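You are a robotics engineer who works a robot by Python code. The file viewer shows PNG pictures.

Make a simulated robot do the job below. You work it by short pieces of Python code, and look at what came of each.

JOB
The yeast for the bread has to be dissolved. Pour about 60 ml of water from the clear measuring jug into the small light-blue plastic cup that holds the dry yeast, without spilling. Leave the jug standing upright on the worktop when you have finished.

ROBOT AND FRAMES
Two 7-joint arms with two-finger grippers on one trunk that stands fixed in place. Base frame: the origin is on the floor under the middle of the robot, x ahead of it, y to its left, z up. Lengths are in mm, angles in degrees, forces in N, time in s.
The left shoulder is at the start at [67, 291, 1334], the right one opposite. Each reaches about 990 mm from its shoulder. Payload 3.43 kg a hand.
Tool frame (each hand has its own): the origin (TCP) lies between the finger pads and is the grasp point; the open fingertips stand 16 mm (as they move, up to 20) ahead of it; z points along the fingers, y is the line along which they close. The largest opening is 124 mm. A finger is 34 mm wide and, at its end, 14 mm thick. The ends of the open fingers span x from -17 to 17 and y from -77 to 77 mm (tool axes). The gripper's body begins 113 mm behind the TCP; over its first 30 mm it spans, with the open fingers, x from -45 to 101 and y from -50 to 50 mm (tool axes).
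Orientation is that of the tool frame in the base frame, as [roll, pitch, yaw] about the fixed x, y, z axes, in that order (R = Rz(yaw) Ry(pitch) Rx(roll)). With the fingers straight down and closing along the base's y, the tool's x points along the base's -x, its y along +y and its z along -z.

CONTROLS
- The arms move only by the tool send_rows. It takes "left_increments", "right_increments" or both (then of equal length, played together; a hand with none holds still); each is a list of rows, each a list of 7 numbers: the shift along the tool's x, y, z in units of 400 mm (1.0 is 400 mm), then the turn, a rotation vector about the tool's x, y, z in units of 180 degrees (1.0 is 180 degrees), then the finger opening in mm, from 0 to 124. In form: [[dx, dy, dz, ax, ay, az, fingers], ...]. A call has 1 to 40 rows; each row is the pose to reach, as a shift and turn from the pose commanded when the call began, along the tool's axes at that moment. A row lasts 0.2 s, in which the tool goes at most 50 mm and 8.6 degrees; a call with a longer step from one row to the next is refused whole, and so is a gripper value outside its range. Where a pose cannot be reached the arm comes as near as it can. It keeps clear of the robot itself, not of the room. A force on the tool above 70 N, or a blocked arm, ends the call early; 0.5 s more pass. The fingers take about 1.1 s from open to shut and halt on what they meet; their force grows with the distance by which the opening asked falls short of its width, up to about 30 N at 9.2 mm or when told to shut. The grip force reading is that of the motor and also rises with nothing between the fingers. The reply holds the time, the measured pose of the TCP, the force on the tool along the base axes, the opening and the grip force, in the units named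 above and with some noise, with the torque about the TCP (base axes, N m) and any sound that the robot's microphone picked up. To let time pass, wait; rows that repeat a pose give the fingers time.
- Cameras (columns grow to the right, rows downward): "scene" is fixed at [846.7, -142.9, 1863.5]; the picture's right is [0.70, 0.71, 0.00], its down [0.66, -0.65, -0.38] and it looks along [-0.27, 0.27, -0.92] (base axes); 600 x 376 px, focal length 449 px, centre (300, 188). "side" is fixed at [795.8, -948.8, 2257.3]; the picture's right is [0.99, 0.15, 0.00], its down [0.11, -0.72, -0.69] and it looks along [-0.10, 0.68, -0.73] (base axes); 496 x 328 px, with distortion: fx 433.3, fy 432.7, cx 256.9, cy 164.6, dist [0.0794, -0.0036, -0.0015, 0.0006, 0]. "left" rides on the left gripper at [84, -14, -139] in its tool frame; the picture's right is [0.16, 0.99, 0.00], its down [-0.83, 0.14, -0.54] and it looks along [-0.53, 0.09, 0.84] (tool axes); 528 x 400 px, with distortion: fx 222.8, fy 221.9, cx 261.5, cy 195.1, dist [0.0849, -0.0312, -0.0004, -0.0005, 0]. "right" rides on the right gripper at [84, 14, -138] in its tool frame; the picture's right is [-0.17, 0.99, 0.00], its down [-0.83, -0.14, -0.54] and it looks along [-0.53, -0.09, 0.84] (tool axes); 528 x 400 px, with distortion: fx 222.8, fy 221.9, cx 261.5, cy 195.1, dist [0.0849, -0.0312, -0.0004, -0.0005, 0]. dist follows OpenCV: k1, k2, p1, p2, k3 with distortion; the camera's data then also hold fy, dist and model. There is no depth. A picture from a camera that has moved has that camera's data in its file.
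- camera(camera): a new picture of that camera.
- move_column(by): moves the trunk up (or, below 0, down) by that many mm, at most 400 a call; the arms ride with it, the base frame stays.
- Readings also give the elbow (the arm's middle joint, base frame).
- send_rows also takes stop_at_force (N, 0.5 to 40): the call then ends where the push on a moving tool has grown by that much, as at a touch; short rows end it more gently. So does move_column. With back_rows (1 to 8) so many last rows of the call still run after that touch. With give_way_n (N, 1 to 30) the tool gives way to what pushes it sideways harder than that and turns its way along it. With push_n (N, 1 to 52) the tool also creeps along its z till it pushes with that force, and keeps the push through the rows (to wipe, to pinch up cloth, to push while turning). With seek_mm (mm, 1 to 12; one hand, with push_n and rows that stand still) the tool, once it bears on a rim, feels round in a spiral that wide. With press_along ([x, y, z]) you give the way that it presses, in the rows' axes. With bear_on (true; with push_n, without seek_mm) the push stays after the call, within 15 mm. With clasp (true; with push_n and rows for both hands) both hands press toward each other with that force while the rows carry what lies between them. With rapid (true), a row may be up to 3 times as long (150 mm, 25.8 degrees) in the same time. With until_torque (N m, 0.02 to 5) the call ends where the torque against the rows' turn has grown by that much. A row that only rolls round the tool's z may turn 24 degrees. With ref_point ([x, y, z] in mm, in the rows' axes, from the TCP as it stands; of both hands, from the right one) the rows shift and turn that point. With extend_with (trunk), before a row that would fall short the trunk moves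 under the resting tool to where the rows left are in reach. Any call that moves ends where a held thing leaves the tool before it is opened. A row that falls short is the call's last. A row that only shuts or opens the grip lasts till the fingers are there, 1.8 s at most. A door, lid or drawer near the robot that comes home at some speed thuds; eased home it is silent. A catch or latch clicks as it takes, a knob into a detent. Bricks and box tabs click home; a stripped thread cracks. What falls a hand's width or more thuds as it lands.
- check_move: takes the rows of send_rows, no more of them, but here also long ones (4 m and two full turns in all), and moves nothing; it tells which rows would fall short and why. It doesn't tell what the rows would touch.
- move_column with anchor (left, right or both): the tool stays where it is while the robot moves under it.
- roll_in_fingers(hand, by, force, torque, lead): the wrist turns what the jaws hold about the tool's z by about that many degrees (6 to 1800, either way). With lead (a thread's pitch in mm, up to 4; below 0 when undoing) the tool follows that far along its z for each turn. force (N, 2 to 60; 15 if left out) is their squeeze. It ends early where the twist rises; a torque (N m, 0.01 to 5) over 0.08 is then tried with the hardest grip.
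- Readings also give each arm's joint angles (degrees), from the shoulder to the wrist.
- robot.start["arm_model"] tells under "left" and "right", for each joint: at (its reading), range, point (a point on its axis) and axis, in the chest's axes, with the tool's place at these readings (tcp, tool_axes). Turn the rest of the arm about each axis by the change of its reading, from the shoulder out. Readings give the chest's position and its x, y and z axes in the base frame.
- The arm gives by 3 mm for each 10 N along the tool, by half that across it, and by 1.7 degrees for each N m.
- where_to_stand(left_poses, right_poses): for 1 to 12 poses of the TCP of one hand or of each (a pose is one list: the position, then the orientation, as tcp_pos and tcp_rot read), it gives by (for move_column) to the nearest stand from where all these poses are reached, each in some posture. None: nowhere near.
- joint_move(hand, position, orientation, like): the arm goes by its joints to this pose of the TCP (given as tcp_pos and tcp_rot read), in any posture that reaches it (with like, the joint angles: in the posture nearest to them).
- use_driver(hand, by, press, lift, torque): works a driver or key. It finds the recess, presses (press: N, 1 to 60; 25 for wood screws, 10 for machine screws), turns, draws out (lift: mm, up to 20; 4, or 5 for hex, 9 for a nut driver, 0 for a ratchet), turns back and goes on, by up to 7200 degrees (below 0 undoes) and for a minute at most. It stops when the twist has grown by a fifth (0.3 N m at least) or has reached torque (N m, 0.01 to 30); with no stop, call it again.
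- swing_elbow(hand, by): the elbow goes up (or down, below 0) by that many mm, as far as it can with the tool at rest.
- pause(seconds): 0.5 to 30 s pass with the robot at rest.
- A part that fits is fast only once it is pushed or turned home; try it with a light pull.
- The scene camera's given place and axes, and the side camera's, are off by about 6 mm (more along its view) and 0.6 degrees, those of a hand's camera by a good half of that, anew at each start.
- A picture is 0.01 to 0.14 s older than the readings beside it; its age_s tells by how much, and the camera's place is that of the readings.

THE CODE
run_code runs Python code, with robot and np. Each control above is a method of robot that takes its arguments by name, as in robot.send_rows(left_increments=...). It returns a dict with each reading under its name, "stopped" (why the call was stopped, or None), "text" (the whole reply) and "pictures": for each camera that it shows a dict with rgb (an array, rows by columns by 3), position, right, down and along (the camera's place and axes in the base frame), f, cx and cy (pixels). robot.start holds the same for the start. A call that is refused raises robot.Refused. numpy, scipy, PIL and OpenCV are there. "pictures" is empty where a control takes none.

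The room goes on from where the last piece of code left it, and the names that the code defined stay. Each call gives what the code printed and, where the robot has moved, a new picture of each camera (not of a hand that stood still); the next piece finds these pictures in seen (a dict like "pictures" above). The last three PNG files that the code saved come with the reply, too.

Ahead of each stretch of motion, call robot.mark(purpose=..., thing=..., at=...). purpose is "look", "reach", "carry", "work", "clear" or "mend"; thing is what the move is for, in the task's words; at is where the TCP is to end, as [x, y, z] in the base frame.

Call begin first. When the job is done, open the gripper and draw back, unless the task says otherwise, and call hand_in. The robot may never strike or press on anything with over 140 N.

Request:
begin()

```text
The code runs in /workdir/runs/start0.
time_s: 0.0
left_tcp_pos: [518.4, 296.8, 1235.8]
left_tcp_rot: [180.0, 0.0, -179.9]
left_ft_force: [0.0, 0.5, 0.0]
left_wrist_torque: [-0.01, 0.01, 0.0]
left_width: 124.2
left_gripper_force: 0.0
left_joint angles: [158.8, 36.2, -116.6, 104.6, -83.6, 34.2, 151.9]
left_elbow: [310.8, 496.4, 1554.1]
right_tcp_pos: [420.8, -103.3, 1284.5]
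right_tcp_rot: [-179.9, 0.0, -180.0]
right_ft_force: [0.6, 0.2, -0.3]
right_wrist_torque: [0.0, 0.0, 0.03]
right_width: 124.1
right_gripper_force: 0.0
right_joint angles: [169.5, 16.8, -109.9, 113.2, -65.4, 47.3, -172.5]
right_elbow: [290.1, -372.9, 1638.2]
trunk travel left (down, up): [-487.0, 104.0]
chest position: [48.4, 0.9, 1342.2]
chest axes: [[0.9125, 0.0004, -0.4091], [-0.0004, 1.0, 0.0], [0.4091, 0.0002, 0.9125]]
at 0 s; pictures: scene, right, left, side
```

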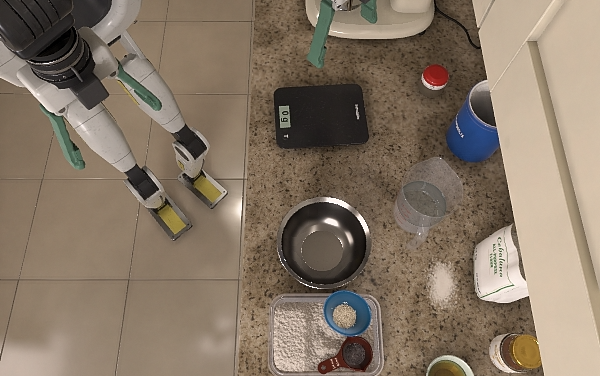

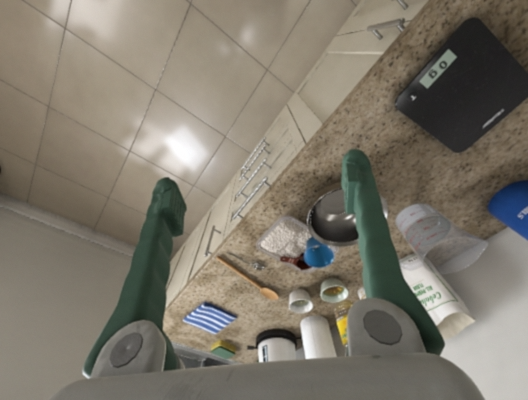

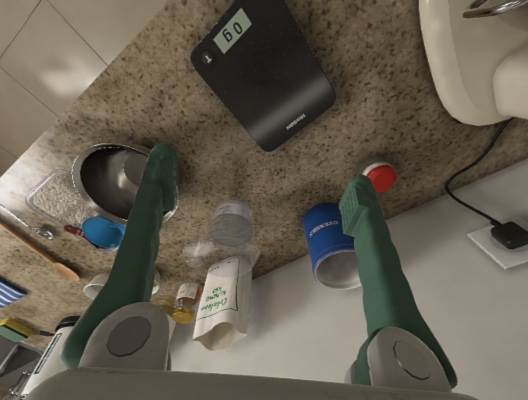

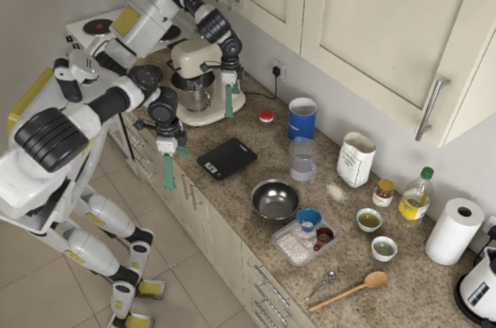

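```python
from PIL import Image
import cv2
S=robot.start
print(S.keys())
for k,p in S['pictures'].items():
    print(k,{a:(b if a!='rgb' else b.shape) for a,b in p.items()})
print(S['arm_model'])
def crop(p,box,s,name):
    im=Image.fromarray(p['rgb']).crop(box); im=im.resize((im.width*s,im.height*s),Image.BICUBIC); im.save(name)
P=S['pictures']
crop(P['scene'],(360,130,500,270),7,'a.png')
crop(P['scene'],(260,260,400,376),7,'b.png')
crop(P['side'],(240,110,380,280),6,'c.png')
```

```text
dict_keys(['stopped', 'text', 'time_s', 'left_tcp_pos', 'left_tcp_rot', 'left_ft_force', 'left_wrist_torque', 'left_width', 'left_gripper_force', 'left_joint angles', 'left_elbow', 'right_tcp_pos', 'right_tcp_rot', 'right_ft_force', 'right_wrist_torque', 'right_width', 'right_gripper_force', 'right_joint angles', 'right_elbow', 'trunk travel left (down, up)', 'chest position', 'chest axes', 'pictures', 'arm_model'])
scene {'position': array([ 846.7, -142.9, 1863.5]), 'right': array([0.7032, 0.711 , 0.    ]), 'down': array([ 0.6575, -0.6503, -0.3805]), 'along': array([-0.2705,  0.2675, -0.9248]), 'f': 449.4, 'cx': 300.0, 'cy': 188.0, 'age_s': 0.072, 'rgb': (376, 600, 3)}
right {'position': array([ 337.7,  -89.5, 1424.6]), 'right': array([ 1.656e-01,  9.862e-01, -6.000e-04]), 'down': array([ 0.8297, -0.139 ,  0.5407]), 'along': array([ 0.5331, -0.0899, -0.8412]), 'f': 222.8, 'cx': 261.5, 'cy': 195.1, 'fy': 221.9, 'dist': array([ 0.0849, -0.0312, -0.0004, -0.0005,  0.    ]), 'model': 'radial', 'age_s': 0.048, 'rgb': (400, 528, 3)}
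left {'position': array([ 434.4,  282.2, 1374.1]), 'right': array([-0.1662,  0.9861, -0.    ]), 'down': array([0.8304, 0.1399, 0.5394]), 'along': array([ 0.5319,  0.0896, -0.8421]), 'f': 222.8, 'cx': 261.5, 'cy': 195.1, 'fy': 221.9, 'dist': array([ 0.0849, -0.0312, -0.0004, -0.0005,  0.    ]), 'model': 'radial', 'age_s': 0.021, 'rgb': (400, 528, 3)}
side {'position': array([ 795.8, -948.8, 2257.3]), 'right': array([0.9893, 0.1457, 0.    ]), 'down': array([ 0.1061, -0.7206, -0.6852]), 'along': array([-0.0998,  0.6779, -0.7284]), 'f': 433.3, 'cx': 256.9, 'cy': 164.6, 'fy': 432.7, 'dist': array([ 0.0794, -0.0036, -0.0015,  0.0006,  0.    ]), 'model': 'radial', 'age_s': 0.053, 'rgb': (328, 496, 3)}
{'left': {'at': [158.85, 36.21, -116.6, 104.59, -83.65, 34.24, 151.88], 'range': [[-66.0, 170.0], [-23.0, 147.0], [-147.0, 147.0], [2.0, 144.0], [-84.0, 84.0], [-115.0, 115.0], [-172.0, 172.0]], 'point': [[20.0, 216.1, 0.0], [20.0, 291.0, 0.0], [53.6, 359.2, 86.9], [151.6, 495.1, 300.2], [307.2, 274.8, 362.2], [370.7, 296.1, 318.0], [393.2, 296.1, 267.8]], 'axis': [[0.0, -1.0, 0.0], [-0.9326, 0.0, 0.3608], [-0.2911, -0.5908, -0.7525], [0.7384, 0.3613, -0.5694], [-0.4349, -0.3901, -0.8116], [-0.4305, 0.8817, -0.1931], [-0.4091, 0.0001, 0.9125]], 'slides': [False, False, False, False, False, False, False], 'tcp': [470.9, 296.1, 94.4], 'tool_axes': [[-0.9125, -0.0006, -0.4091], [-0.0005, 1.0, -0.0003], [0.4091, -0.0001, -0.9125]]}, 'right': {'at': [169.48, 16.79, -109.85, 113.18, -65.38, 47.34, -172.46], 'range': [[-66.0, 170.0], [-23.0, 147.0], [-147.0, 147.0], [2.0, 144.0], [-84.0, 84.0], [-115.0, 115.0], [-172.0, 172.0]], 'point': [[20.0, -216.0, 0.0], [20.0, -291.0, 0.0], [40.2, -324.3, 108.7], [99.6, -373.2, 368.8], [187.6, -111.5, 349.1], [263.3, -103.7, 323.5], [285.8, -103.7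, 273.3]], 'axis': [[0.0, -1.0, 0.0], [0.9832, 0.0, -0.1827], [0.1749, -0.2888, 0.9413], [-0.9068, 0.3251, 0.2682], [0.3117, 0.089, 0.946], [-0.1199, 0.9913, -0.0537], [0.4094, 0.0001, -0.9123]], 'slides': [False, False, False, False, False, False, False], 'tcp': [363.6, -103.7, 99.9], 'tool_axes': [[-0.9123, -0.0001, -0.4094], [-0.0001, 1.0, 0.0], [0.4094, 0.0001, -0.9123]]}}
at 0 s; pictures: a.png, b.png, c.png
```

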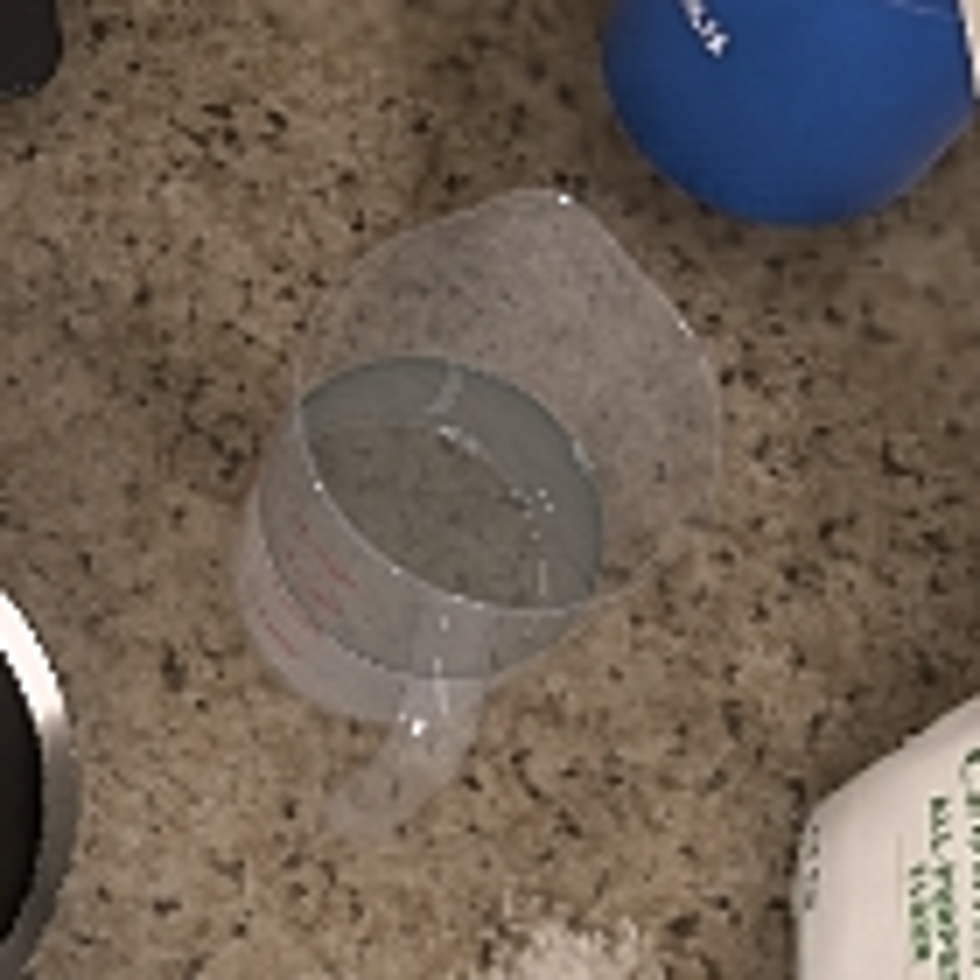

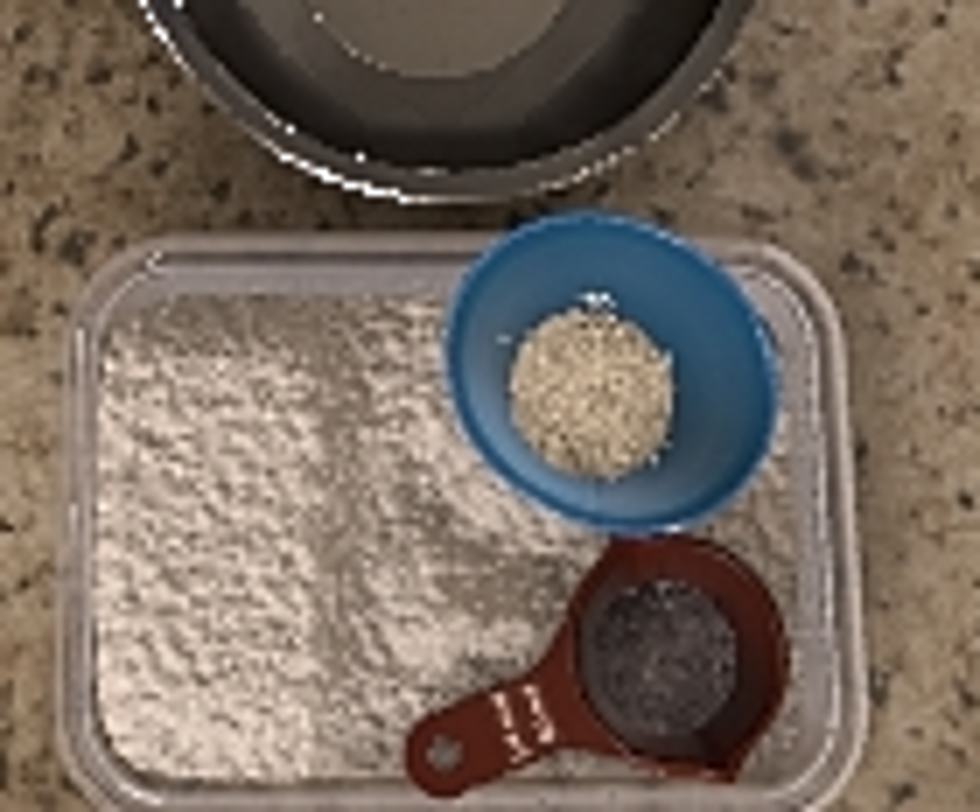

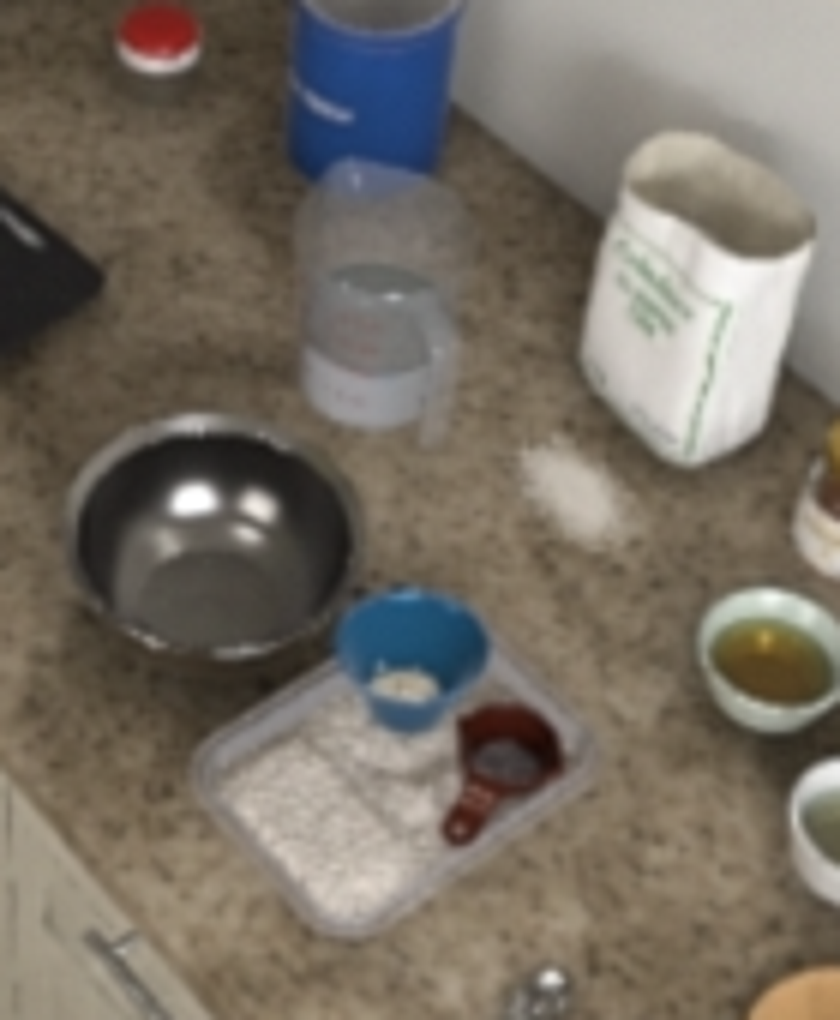

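```python
def avgpic(cam,n=6):
    ps=[robot.camera(camera=cam)['pictures'][cam] for i in range(n)]
    p=dict(ps[-1]); p['rgb']=np.mean([q['rgb'].astype(float) for q in ps],0).round().astype(np.uint8)
    for k in ['position','right','down','along']: p[k]=np.mean([q[k] for q in ps],0)
    return p
A={c:avgpic(c) for c in ['scene','side','left','right']}
def KD(p):
    K=np.array([[p['f'],0,p['cx']],[0,p.get('fy',p['f']),p['cy']],[0,0,1.]])
    return K,np.array(p.get('dist',np.zeros(5)),float)
def RM(p):
    M=np.array([p['right'],p['down'],p['along']],float); u,s,v=np.linalg.svd(M); return u@v
def proj(p,X):
    X=np.atleast_2d(np.array(X,float)); K,D=KD(p)
    Y=(X-p['position'])@RM(p).T
    return cv2.projectPoints(Y,np.zeros(3),np.zeros(3),K,D)[0][:,0]
def ray(p,uv):
    K,D=KD(p); q=cv2.undistortPoints(np.array([[uv]],float),K,D)[0,0]
    d=RM(p).T@np.array([q[0],q[1],1]); return np.array(p['position'],float),d/np.linalg.norm(d)
def atz(p,uv,z):
    o,d=ray(p,uv); return o+d*(z-o[2])/d[2]
def tri(*obs):
    M=np.zeros((3,3));b=np.zeros(3)
    for p,uv in obs:
        o,d=ray(p,uv); Q=np.eye(3)-np.outer(d,d); M+=Q;b+=Q@o
    X=np.linalg.solve(M,b); return X,[ (proj(p,X)[0]-uv).round(1) for p,uv in obs]
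np.set_printoptions(suppress=True,precision=2,linewidth=150)
crop(A['right'],(370,170,510,310),7,'a.png')
crop(A['left'],(160,180,280,300),8,'b.png')
crop(A['side'],(275,125,335,195),14,'c.png')
```

```text
at 0 s; pictures: a.png, b.png, c.png
```

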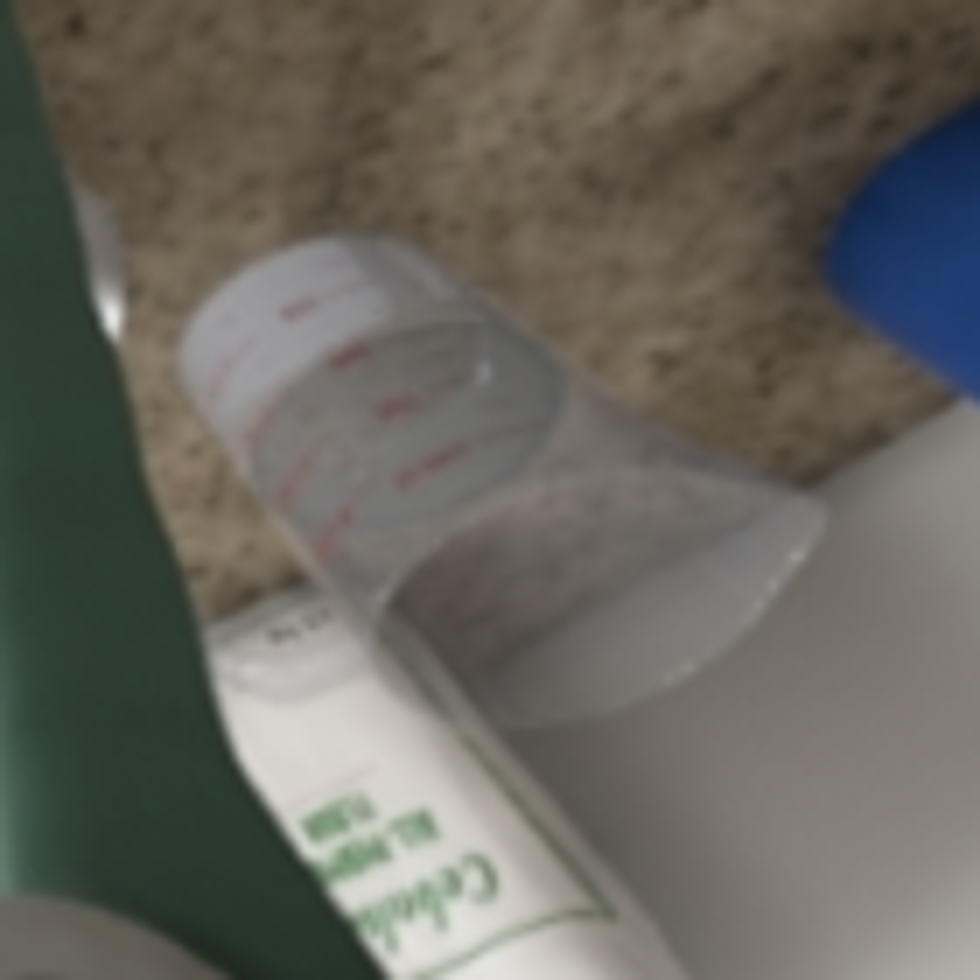

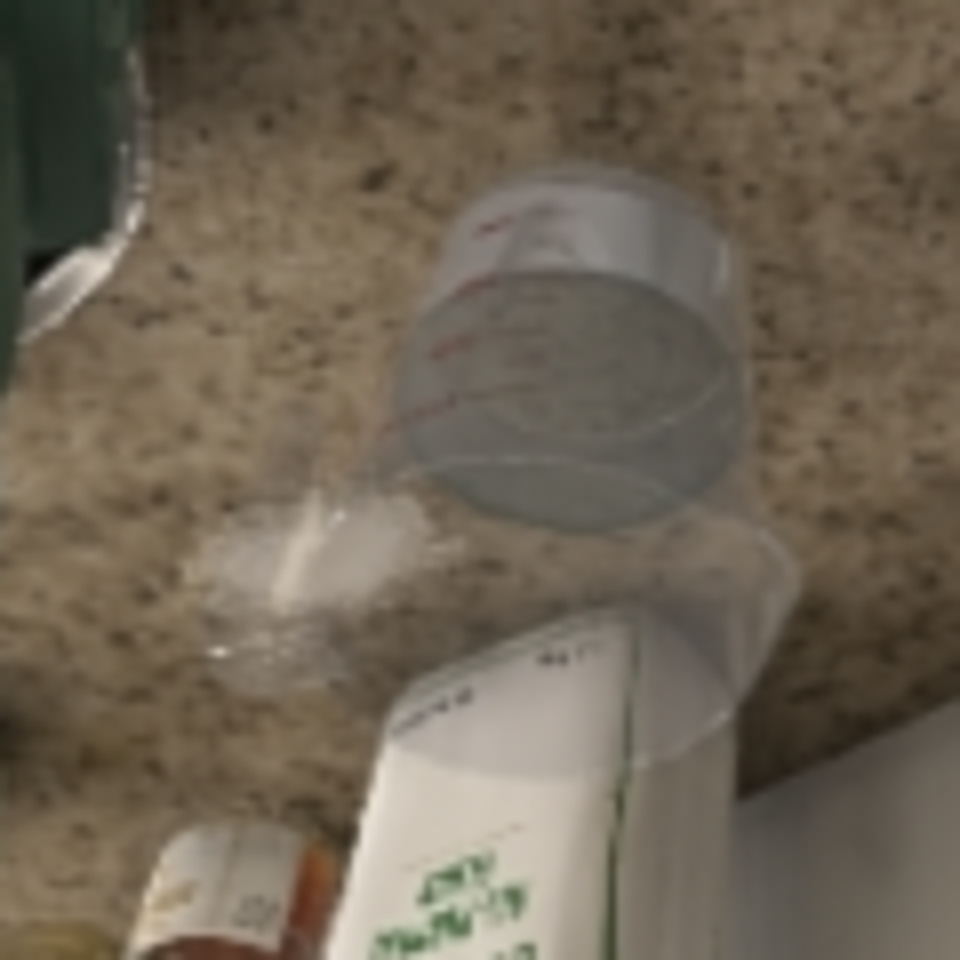

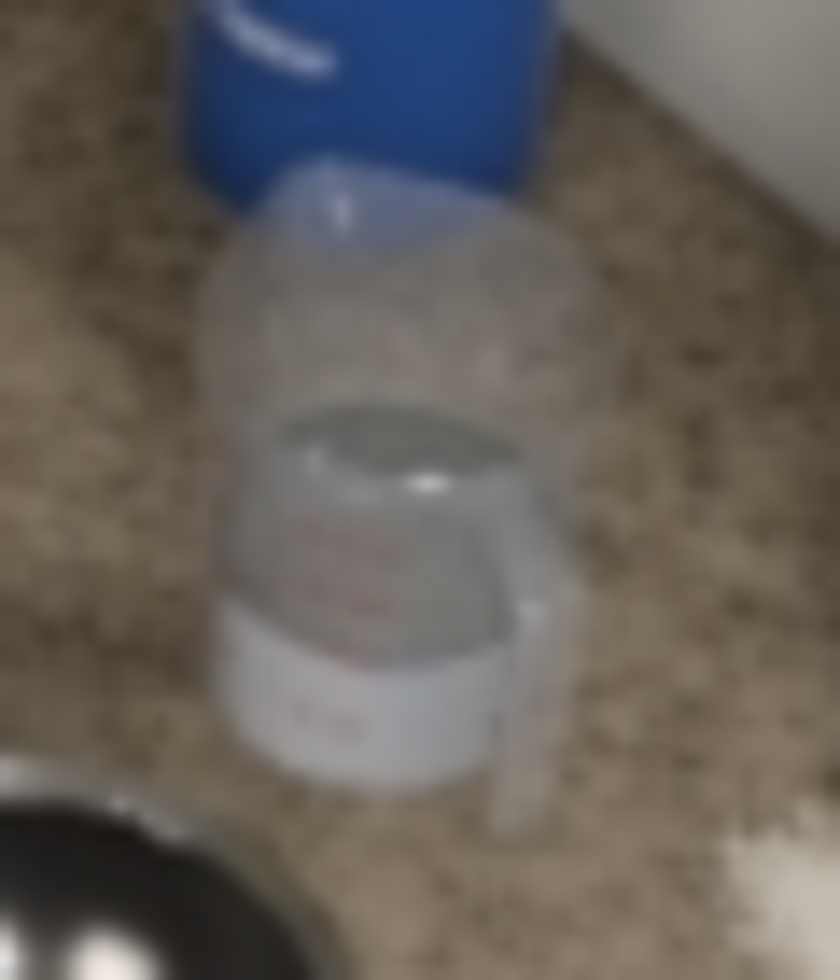

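```python
sc,sd,lf,rt=A['scene'],A['side'],A['left'],A['right']
def U(b,s,c): return np.array([b[0]+c[0]/s,b[1]+c[1]/s])
print('spout',tri((sc,U((360,130),7,(545,188))),(rt,U((370,170),7,(826,508))),(lf,U((160,180),8,(800,575))),(sd,U((275,125),14,(325,157)))))
print('water c',tri((sc,U((360,130),7,(432,517))),(rt,U((370,170),7,(408,426))),(lf,U((160,180),8,(572,402))),(sd,U((275,125),14,(388,535)))))
print('red lid',tri((sc,(435,75)),(sd,(266.5,115.5)),(lf,(380,178))))
print('cup',tri((sc,U((260,260),7,(612,372))),(sd,U((240,110),6,(413,646))),(rt,(319,255)),(lf,(104,234))))
crop(A['right'],(240,180,370,310),7,'a.png')
crop(A['left'],(10,130,150,270),7,'b.png')
crop(A['scene'],(240,0,600,376),3,'c.png')
```

```text
spout (array([ 765.82,  332.26, 1063.03]), [array([4.1, 2. ]), array([4.4, 0.2]), array([-1.4,  0.9]), array([-2.2,  1.5])])
water c (array([798.02, 270.2 , 977.68]), [array([2. , 1.5]), array([ 2.3, -0.5]), array([-0.7,  1.4]), array([-1.5,  1. ])])
red lid (array([610.82, 551.28, 974.2 ]), [array([2.4, 0.6]), array([-1.8,  0.4]), array([-0.5,  1.4])])
cup (array([839.39,  -6.46, 988.89]), [array([1.3, 1.7]), array([-1.7,  1.1]), array([1.9, 0.6]), array([-0.5,  0.4])])
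at 0 s; pictures: a.png, b.png, c.png
```

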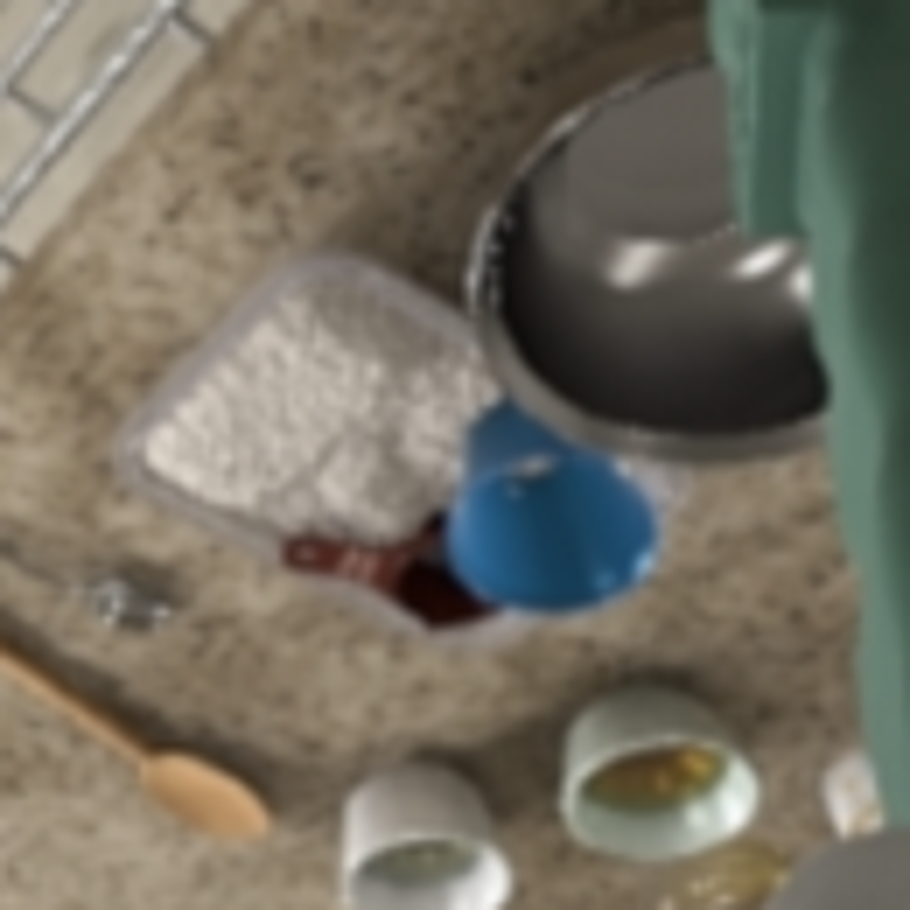

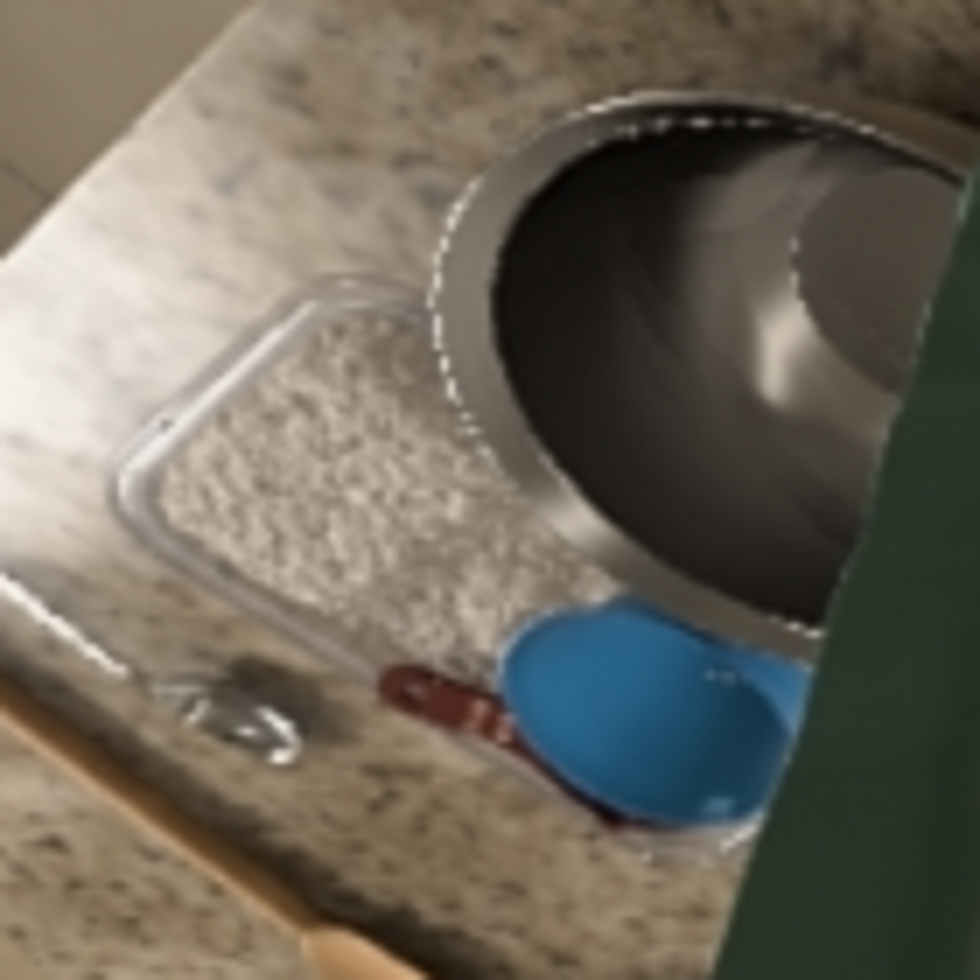

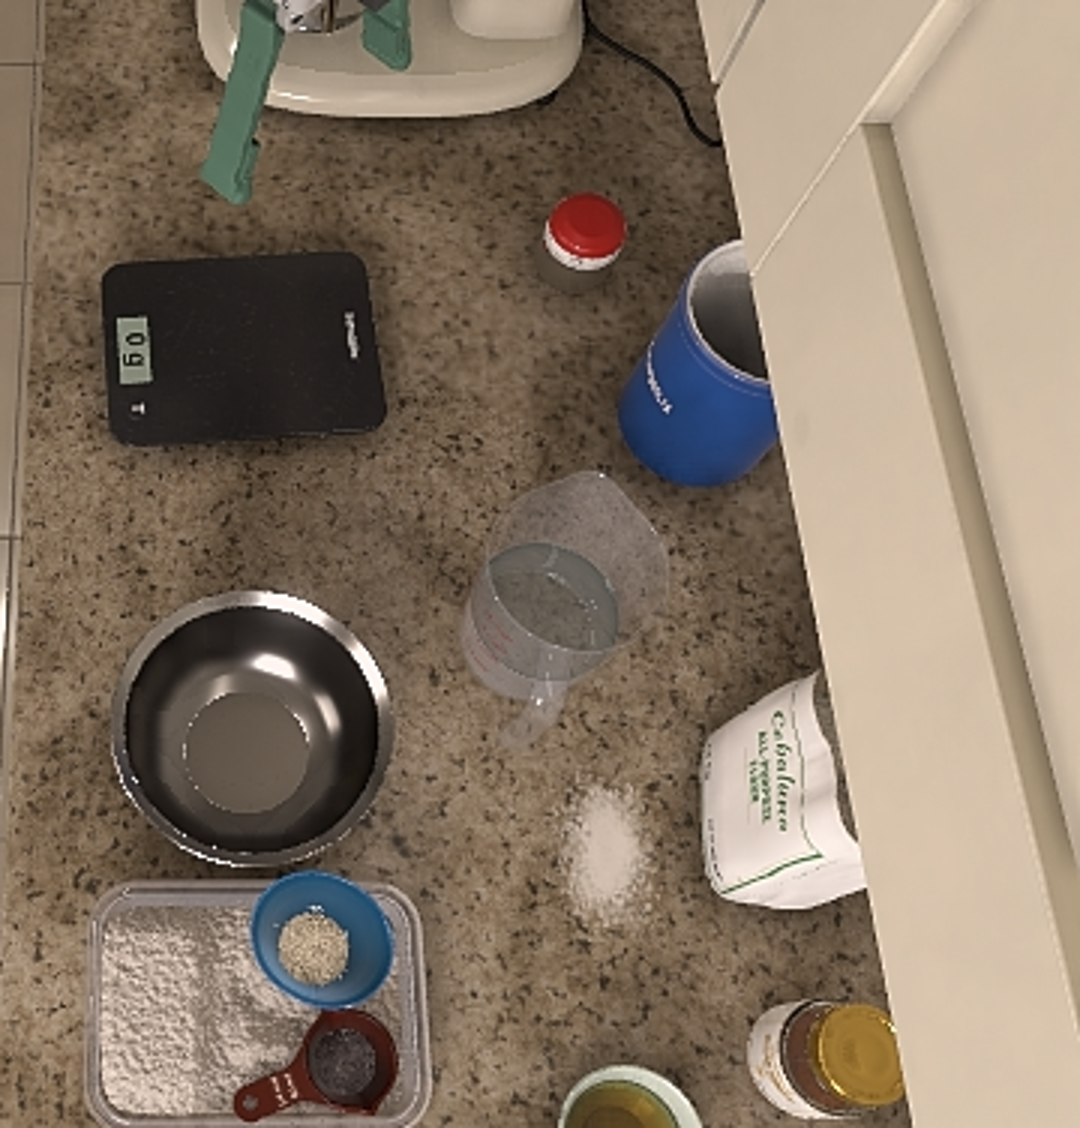

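```python
def ortho(p,z,x0=300,x1=1200,y0=-300,y1=700,res=1.5):
    xs=np.arange(x0,x1,res);ys=np.arange(y1,y0,-res)
    X,Y=np.meshgrid(xs,ys);Pts=np.stack([X.ravel(),Y.ravel(),np.full(X.size,z)],1)
    uv=fproj(p,Pts).reshape(X.shape+(2,)).astype(np.float32)-0.5
    return cv2.remap(p['rgb'],uv[...,0],uv[...,1],cv2.INTER_CUBIC),xs,ys
def fproj(p,X):
    K,D=KD(p);Y=(np.atleast_2d(X)-p['position'])@RM(p).T
    x=Y[:,0]/Y[:,2];y=Y[:,1]/Y[:,2];r2=x*x+y*y
    r2c=np.minimum(r2,2.6)
    k=1+D[0]*r2c+D[1]*r2c**2
    xd=x*k+2*D[2]*x*y+D[3]*(r2+2*x*x);yd=y*k+D[2]*(r2+2*y*y)+2*D[3]*x*y
    return np.stack([K[0,0]*xd+K[0,2],K[1,1]*yd+K[1,2]],1)
ims=[ortho(p,915)[0] for p in (sc,sd,lf,rt)]
Image.fromarray(np.vstack([np.hstack(ims[:2]),np.hstack(ims[2:])])).save('a.png')
```

```text
at 0 s; pictures: a.png
```

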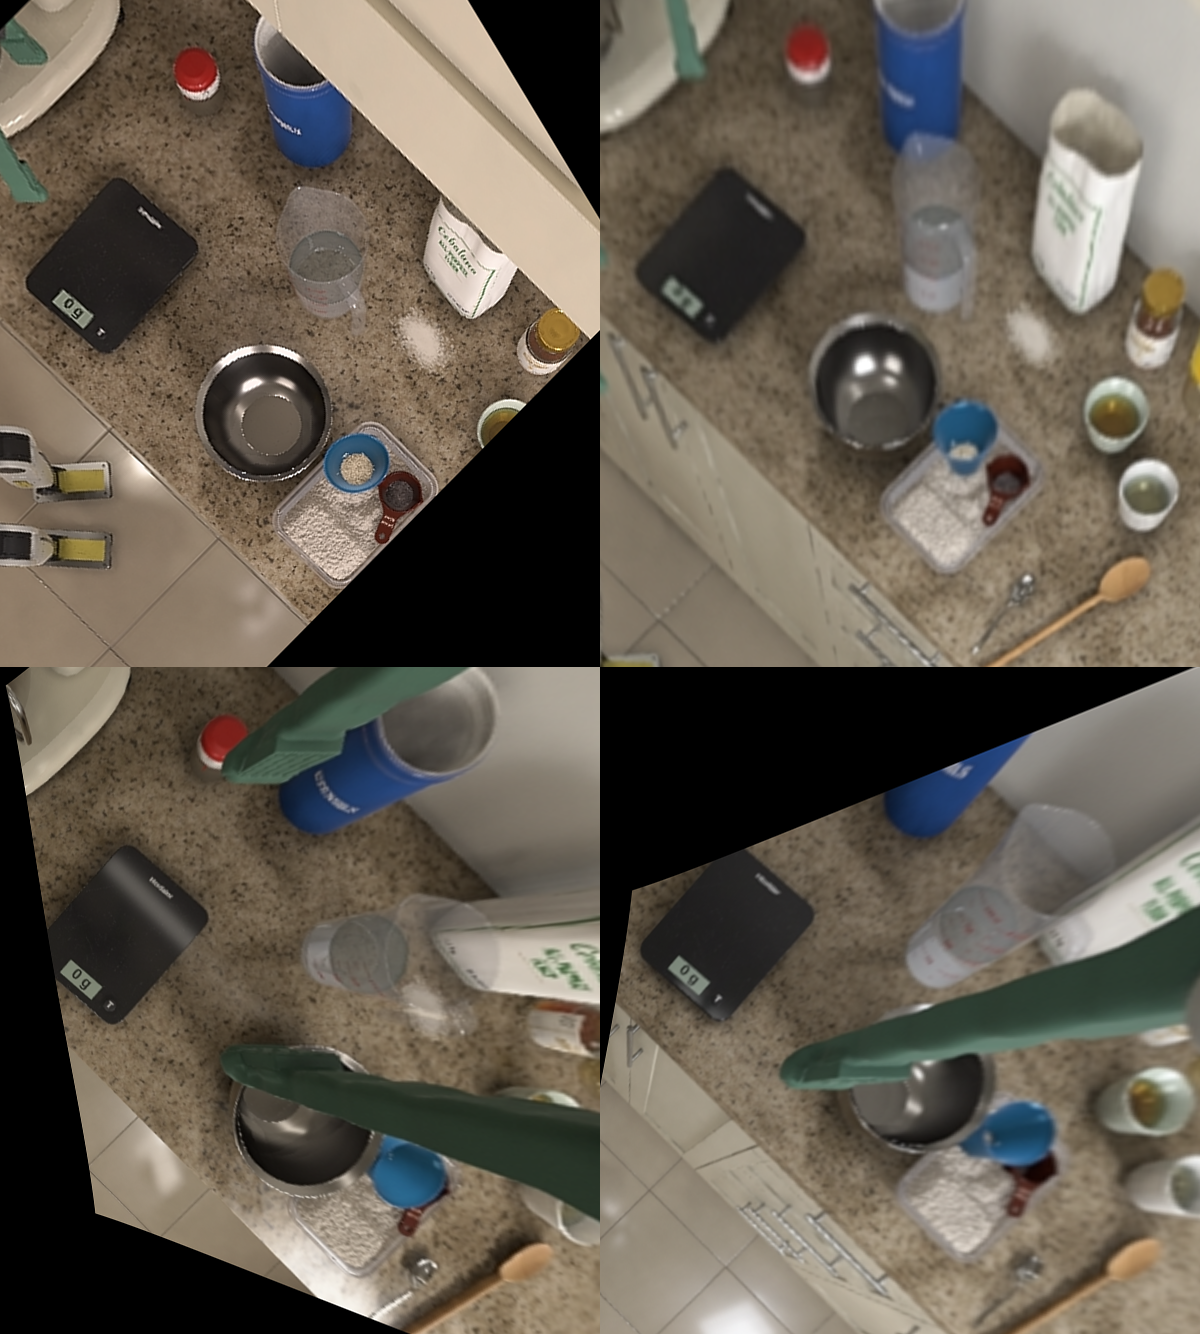

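```python
from scipy.optimize import least_squares
from scipy.spatial.transform import Rotation as Ro
def hp(im,s1=1.2,s2=6):
    g=np.log(im.astype(np.float32).mean(2)+8); return cv2.GaussianBlur(g,(0,0),s1)-cv2.GaussianBlur(g,(0,0),s2)
def tabmask(im):
    f=cv2.GaussianBlur(im,(0,0),2).astype(float); s=f.sum(2)+1
    return ((f[...,0]-f[...,2])/s>0.06)&((f[...,0]-f[...,2])/s<0.22)&(f[...,0]>f[...,1])&(s>100)&(s<520)
def match(pa,pb,z=915,w=18,sr=22,thr=0.6,s1=1.2,step=18):
    ia,xs,ys=ortho(pa,z);ib,_,_=ortho(pb,z)
    a,b=hp(ia,s1),hp(ib,s1);ma,mb=tabmask(ia),tabmask(ib);out=[]
    for r in range(w+sr,a.shape[0]-w-sr,step):
        for c in range(w+sr,a.shape[1]-w-sr,step):
            if xs[c]*.703+ys[r]*.711<390: continue
            if ma[r-w:r+w+1,c-w:c+w+1].mean()<0.99: continue
            m=cv2.matchTemplate(b[r-w-sr:r+w+sr+1,c-w-sr:c+w+sr+1],a[r-w:r+w+1,c-w:c+w+1],cv2.TM_CCOEFF_NORMED)
            i,j=np.unravel_index(m.argmax(),m.shape)
            if m[i,j]<thr or i in(0,2*sr) or j in (0,2*sr): continue
            di=0.5*(m[i-1,j]-m[i+1,j])/(m[i-1,j]-2*m[i,j]+m[i+1,j]);dj=0.5*(m[i,j-1]-m[i,j+1])/(m[i,j-1]-2*m[i,j]+m[i,j+1])
            r2,c2=r+i-sr,c+j-sr
            if mb[r2-w:r2+w+1,c2-w:c2+w+1].mean()<0.95: continue
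            Xa=np.array([xs[c],ys[r],z]);Xb=Xa+np.array([(j-sr+dj)*1.5,-(i-sr+di)*1.5,0])
            out.append((fproj(pa,Xa)[0],fproj(pb,Xb)[0],Xa,Xb-Xa,m[i,j]))
    return out
MS={'side':match(sc,sd,s1=2,w=22),'left':match(sc,lf),'right':match(sc,rt,s1=1.6)}
for k,v in MS.items():
    print(k,len(v)); 
    for m in v[::max(1,len(v)//8)]: print('  ',m[2],m[3],m[4])
```

```text
side 124
   [501. 634. 915.] [13.4  10.83  0.  ] 0.90984094
   [447. 499. 915.] [10.88  9.85  0.  ] 0.848788
   [555. 472. 915.] [11.39  9.91  0.  ] 0.88868326
   [663. 418. 915.] [11.64  9.45  0.  ] 0.8906308
   [663. 337. 915.] [11.44  8.17  0.  ] 0.8642358
   [906. 256. 915.] [12.21  7.73  0.  ] 0.9121616
   [852. 148. 915.] [11.02  6.49  0.  ] 0.92274344
   [933.  94. 915.] [11.36  5.71  0.  ] 0.94343054
   [663. -95. 915.] [10.19  6.22  0.  ] 0.7696156
left 149
   [468. 640. 915.] [12.24  1.46  0.  ] 0.9318656
   [549. 532. 915.] [7.23 3.22 0.  ] 0.8807563
   [603. 478. 915.] [6.49 2.69 0.  ] 0.9713862
   [576. 424. 915.] [5.91 2.72 0.  ] 0.983437
   [846. 397. 915.] [5.94 0.36 0.  ] 0.8919205
   [684. 289. 915.] [4.41 1.32 0.  ] 0.9560237
   [792. 181. 915.] [3.52 0.21 0.  ] 0.906065
   [873. 127. 915.] [ 3.24 -1.01  0.  ] 0.91591376
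   [576.  -8. 915.] [1.35 1.6  0.  ] 0.8271602
right 78
   [684. 451. 915.] [12.92 -5.61  0.  ] 0.9418395
   [630. 397. 915.] [12.29 -5.32  0.  ] 0.9409066
   [684. 343. 915.] [12.21 -5.19  0.  ] 0.89755595
   [657. 262. 915.] [11.48 -4.8   0.  ] 0.89374834
   [360. 208. 915.] [12.46 -2.87  0.  ] 0.7724283
   [414. 154. 915.] [11.68 -2.91  0.  ] 0.81374335
   [495. 100. 915.] [10.17 -3.34  0.  ] 0.9304098
   [549.  46. 915.] [10.06 -3.26  0.  ] 0.89236295
   [657. -89. 915.] [ 8.89 -3.6   0.  ] 0.77916485
at 0 s; pictures: none, as the robot has not moved
```

```python
def corr(p,d):
    # d: shift (camera axes) and rotvec in degrees (camera axes)
    q=dict(p);M=RM(p);q['position']=np.array(p['position'])+M.T@d[:3]
    M2=Ro.from_rotvec(np.radians(d[3:6])).as_matrix()@M
    q['right'],q['down'],q['along']=M2; return q
def rays(p,uv):
    K,D=KD(p); q=cv2.undistortPointsIter(np.array(uv,float).reshape(-1,1,2),K,D,None,None,(cv2.TERM_CRITERIA_COUNT|cv2.TERM_CRITERIA_EPS,40,1e-9))[:,0] if hasattr(cv2,'undistortPointsIter') else cv2.undistortPoints(np.array(uv,float).reshape(-1,1,2),K,D)[:,0]
    return np.c_[q,np.ones(len(q))]@RM(p)
def atzs(p,uv,z):
    d=rays(p,uv);o=np.array(p['position']);return o+d*((z-o[2])/d[:,2])[:,None]
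names=['scene','side','left','right']
sig={'scene':[3.5,3.5,6,.35,.35,.35],'side':[3.5,3.5,6,.35,.35,.35],'left':[2,2,3,.2,.2,.2],'right':[2,2,3,.2,.2,.2]}
def res(x):
    C={n:corr(A[n],x[6*i:6*i+6]) for i,n in enumerate(names)};z=x[24];r=[]
    for k,v in MS.items():
        X=atzs(C['scene'],[m[0] for m in v],z);e=((fproj(C[k],X)-np.array([m[1] for m in v]))/0.3).ravel()
        r.append(np.sign(e)*np.sqrt(2*(np.sqrt(1+e*e)-1)))
    for i,n in enumerate(names): r.append(x[6*i:6*i+6]/sig[n])
    return np.concatenate(r)
sol=least_squares(res,np.r_[np.zeros(24),915.]);x=sol.x
print(x[:24].reshape(4,6),x[24],np.std(sol.fun),np.sqrt(np.diag(np.linalg.inv(sol.jac.T@sol.jac))))
CD={n:x[6*i:6*i+6] for i,n in enumerate(names)};ZT=x[24]
sc,sd,lf,rt=[corr(A[n],CD[n]) for n in names]
print('spout',tri((sc,U((360,130),7,(545,188))),(rt,U((370,170),7,(826,508))),(lf,U((160,180),8,(800,575))),(sd,U((275,125),14,(325,157)))))
print('water c',tri((sc,U((360,130),7,(432,517))),(rt,U((370,170),7,(408,426))),(lf,U((160,180),8,(572,402))),(sd,U((275,125),14,(388,535)))))
print('cup',tri((sc,U((260,260),7,(612,372))),(sd,U((240,110),6,(413,646))),(rt,U((240,180),7,(553,535))),(lf,U((10,130),7,(648,715)))))
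```

```text
[[-0.81  1.81 -2.26  0.13 -0.41 -0.22]
 [-3.51  0.22 -2.53  0.17  0.01 -0.15]
 [-1.31  1.09  3.    0.03 -0.26  0.21]
 [ 1.87 -0.92 -2.33 -0.37 -0.21  0.13]] 911.4473576540128 0.6086662324680839 [1.75 1.73 2.41 0.04 0.07 0.1  2.5  2.28 4.65 0.06 0.08 0.09 1.6  1.43 1.84 0.04 0.07 0.09 1.4  1.43 1.79 0.07 0.08 0.09 2.54]
spout (array([ 767.81,  336.27, 1057.55]), [array([1.8, 0.2]), array([0.4, 0.9]), array([-0.1, -0.6]), array([-0.9,  0.4])])
water c (array([800.47, 274.13, 971.03]), [array([-0.1, -0.4]), array([-0.6,  0.3]), array([0.4, 0.1]), array([-0.1,  0. ])])
cup (array([841.28,  -5.88, 984.06]), [array([-0.5, -0.2]), array([-0.2,  0.2]), array([-0.1,  0.1]), array([0.6, 0.7])])
at 0 s; pictures: none, as the robot has not moved
```

```python
def fitcircle(obs,x0,fixz=None):
    def r(x):
        z=x[2] if fixz is None else fixz
        return np.concatenate([np.linalg.norm(atzs(p,uv,z)[:,:2]-x[:2],axis=1)-x[3] for p,uv in obs]+[[0 if fixz is None else x[2]-fixz]])
    s=least_squares(r,x0);return s.x,s.fun.round(1)
def Us(b,s,cs): return np.array([U(b,s,c) for c in cs])
bs,br,bl,bd=((360,130),7),((370,170),7),((160,180),8),((275,125),14)
print('rim',fitcircle([(sc,Us(*bs,[(294,380),(298,430),(319,486),(397,570),(480,604),(560,609),(650,570),(708,495),(721,430),(712,370)])),
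 (rt,Us(*br,[(378,620),(420,550),(500,500),(530,727),(600,712),(680,672)])),
 (lf,Us(*bl,[(420,463),(500,455),(580,463),(400,735),(480,770),(570,780),(660,762)])),
 (sd,Us(*bd,[(197,330),(625,350),(428,483),(320,460)]))],[800,274,1055,55]))
print('water',fitcircle([(sc,Us(*bs,[(305,405),(350,370),(420,355),(500,376),(570,435),(605,520),(590,600),(520,665),(430,680),(340,645),(280,575),(260,500)])),
 (rt,Us(*br,[(250,465),(290,395),(370,340),(470,320),(540,340),(566,385),(530,455),(450,508),(360,531)])),
 (lf,Us(*bl,[(398,400),(440,310),(550,271),(660,295),(745,400),(700,495),(590,535),(470,505)])),
 (sd,Us(*bd,[(380,402),(280,435),(510,440),(235,600),(300,648),(400,668),(490,648)]))],[800,274,970,50]))
print('base',fitcircle([(sc,Us(*bs,[(237,570),(250,635),(290,685),(350,715)])),
 (rt,Us(*br,[(182,350),(210,295),(270,255),(340,236),(400,240)])),
 (lf,Us(*bl,[(455,215),(510,175),(580,160),(660,175),(720,220)])),
 (sd,Us(*bd,[(230,720),(290,772),(380,793),(470,772)]))],[800,274,912,45]))
print('cup',fitcircle([(sc,Us((260,260),7,[(443,350),(480,260),(590,210),(700,250),(780,395),(740,490),(630,536),(500,480)])),
 (rt,Us((240,180),7,[(447,535),(480,590),(560,614),(630,588),(660,530),(630,475)])),
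 (lf,Us((10,130),7,[(499,675),(530,620),(590,603),(540,755),(620,810),(700,828)])),
 (sd,Us((240,110),6,[(336,645),(410,588),(491,648),(360,605),(465,605)]))],[841,-6,985,45]))
print('yeast',fitcircle([(sc,Us((260,260),7,[(510,390),(590,308),(675,395),(592,480)])),(sd,Us((240,110),6,[(370,687),(440,687),(405,668)]))],[841,-6,940,25]))
print('bowl',fitcircle([(sc,Us((240,0),3,[(112,730),(255,590),(394,730),(255,866),(155,630),(350,630)])),(sd,Us((240,110),6,[(66,530),(200,412),(362,540),(220,660)])),(rt,Us((240,180),7,[(468,290),(560,120),(560,430),(720,465)]))],[700,70,1000,90]))
def enh(p,box,s,name,lo=1,hi=99):
    im=np.array(Image.fromarray(p['rgb']).crop(box).resize(((box[2]-box[0])*s,(box[3]-box[1])*s),Image.BICUBIC)).astype(float)
    g=im[...,2]/(im[...,0]+1);a,b=np.percentile(g,[lo,hi]);b=min(b,1.1)
    Image.fromarray((np.clip((g-a)/(b-a),0,1)*255).astype(np.uint8)).save(name)
enh(sc,(360,130,500,270),7,'a.png');enh(lf,(160,180,280,300),8,'b.png');enh(sd,(275,125,335,195),14,'c.png')
```

```text
rim (array([ 799.95,  273.95, 1056.04,   59.41]), array([-0. , -0. ,  0. ,  0.1, -0.3, -0. , -1.2, -1.1, -0.5,  0.2, -1.5,  1.4,  1.5,  2.2,  1.3, -2.2,  1.5, -0.6, -1.6, -2.3, -0.1,  1.2,  1.3,
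       -0.2,  1.1,  0.7, -1. ,  0. ]))
water (array([801.27, 273.72, 972.22,  51.74]), array([-0.8,  0.5,  1.2,  0.7, -0. ,  0.1, -0.1, -0.2,  0.5,  0.4,  0.1,  0.7,  0.2, -2.3, -0.4,  0.6,  0.8,  0.6, -1.7, -2.4, -0.7, -0.6, -0.8,
       -0.9, -1.5, -0.8, -0.6,  1. ,  0.6,  2.1, -1.8,  2.1,  1.5,  1.6,  0.8, -0.2,  0. ]))
base (array([800.77, 273.62, 914.17,  48.79]), array([-1.3,  0.2,  0.4, -0.6, -1. ,  0.1, -0.5, -0.6,  0.1,  1.3,  0.2,  0.1,  0.4,  0.3, -0.2,  0.8,  0.7, -0.3,  0. ]))
cup (array([842.2 ,  -5.25, 984.07,  44.54]), array([ 1.7,  1.6, -0.9, -3.2,  1.1,  0.6, -1.9, -2.4, -1.7, -3.5,  1.9,  1. , -3. , -1.8, -0.8,  2.3,  3.7, -2.1,  1.4,  3. ,  1.9, -0.5,  1.7,
       -1.4,  1.4,  0. ]))
yeast (array([842.11,  -4.9 , 928.29,  23.8 ]), array([ 0.1,  0.4, -0.2,  0. , -0.5,  0.1,  0. ,  0. ]))
bowl (array([713.62,  64.77, 985.49,  95.57]), array([-1. ,  0.8, -0.6, -0.9, -1.8,  0.3, -3.1,  3.2, -3.5,  3.3,  1.2,  1.3, -0.2,  1. ,  0. ]))
at 0 s; pictures: a.png, b.png, c.png
```

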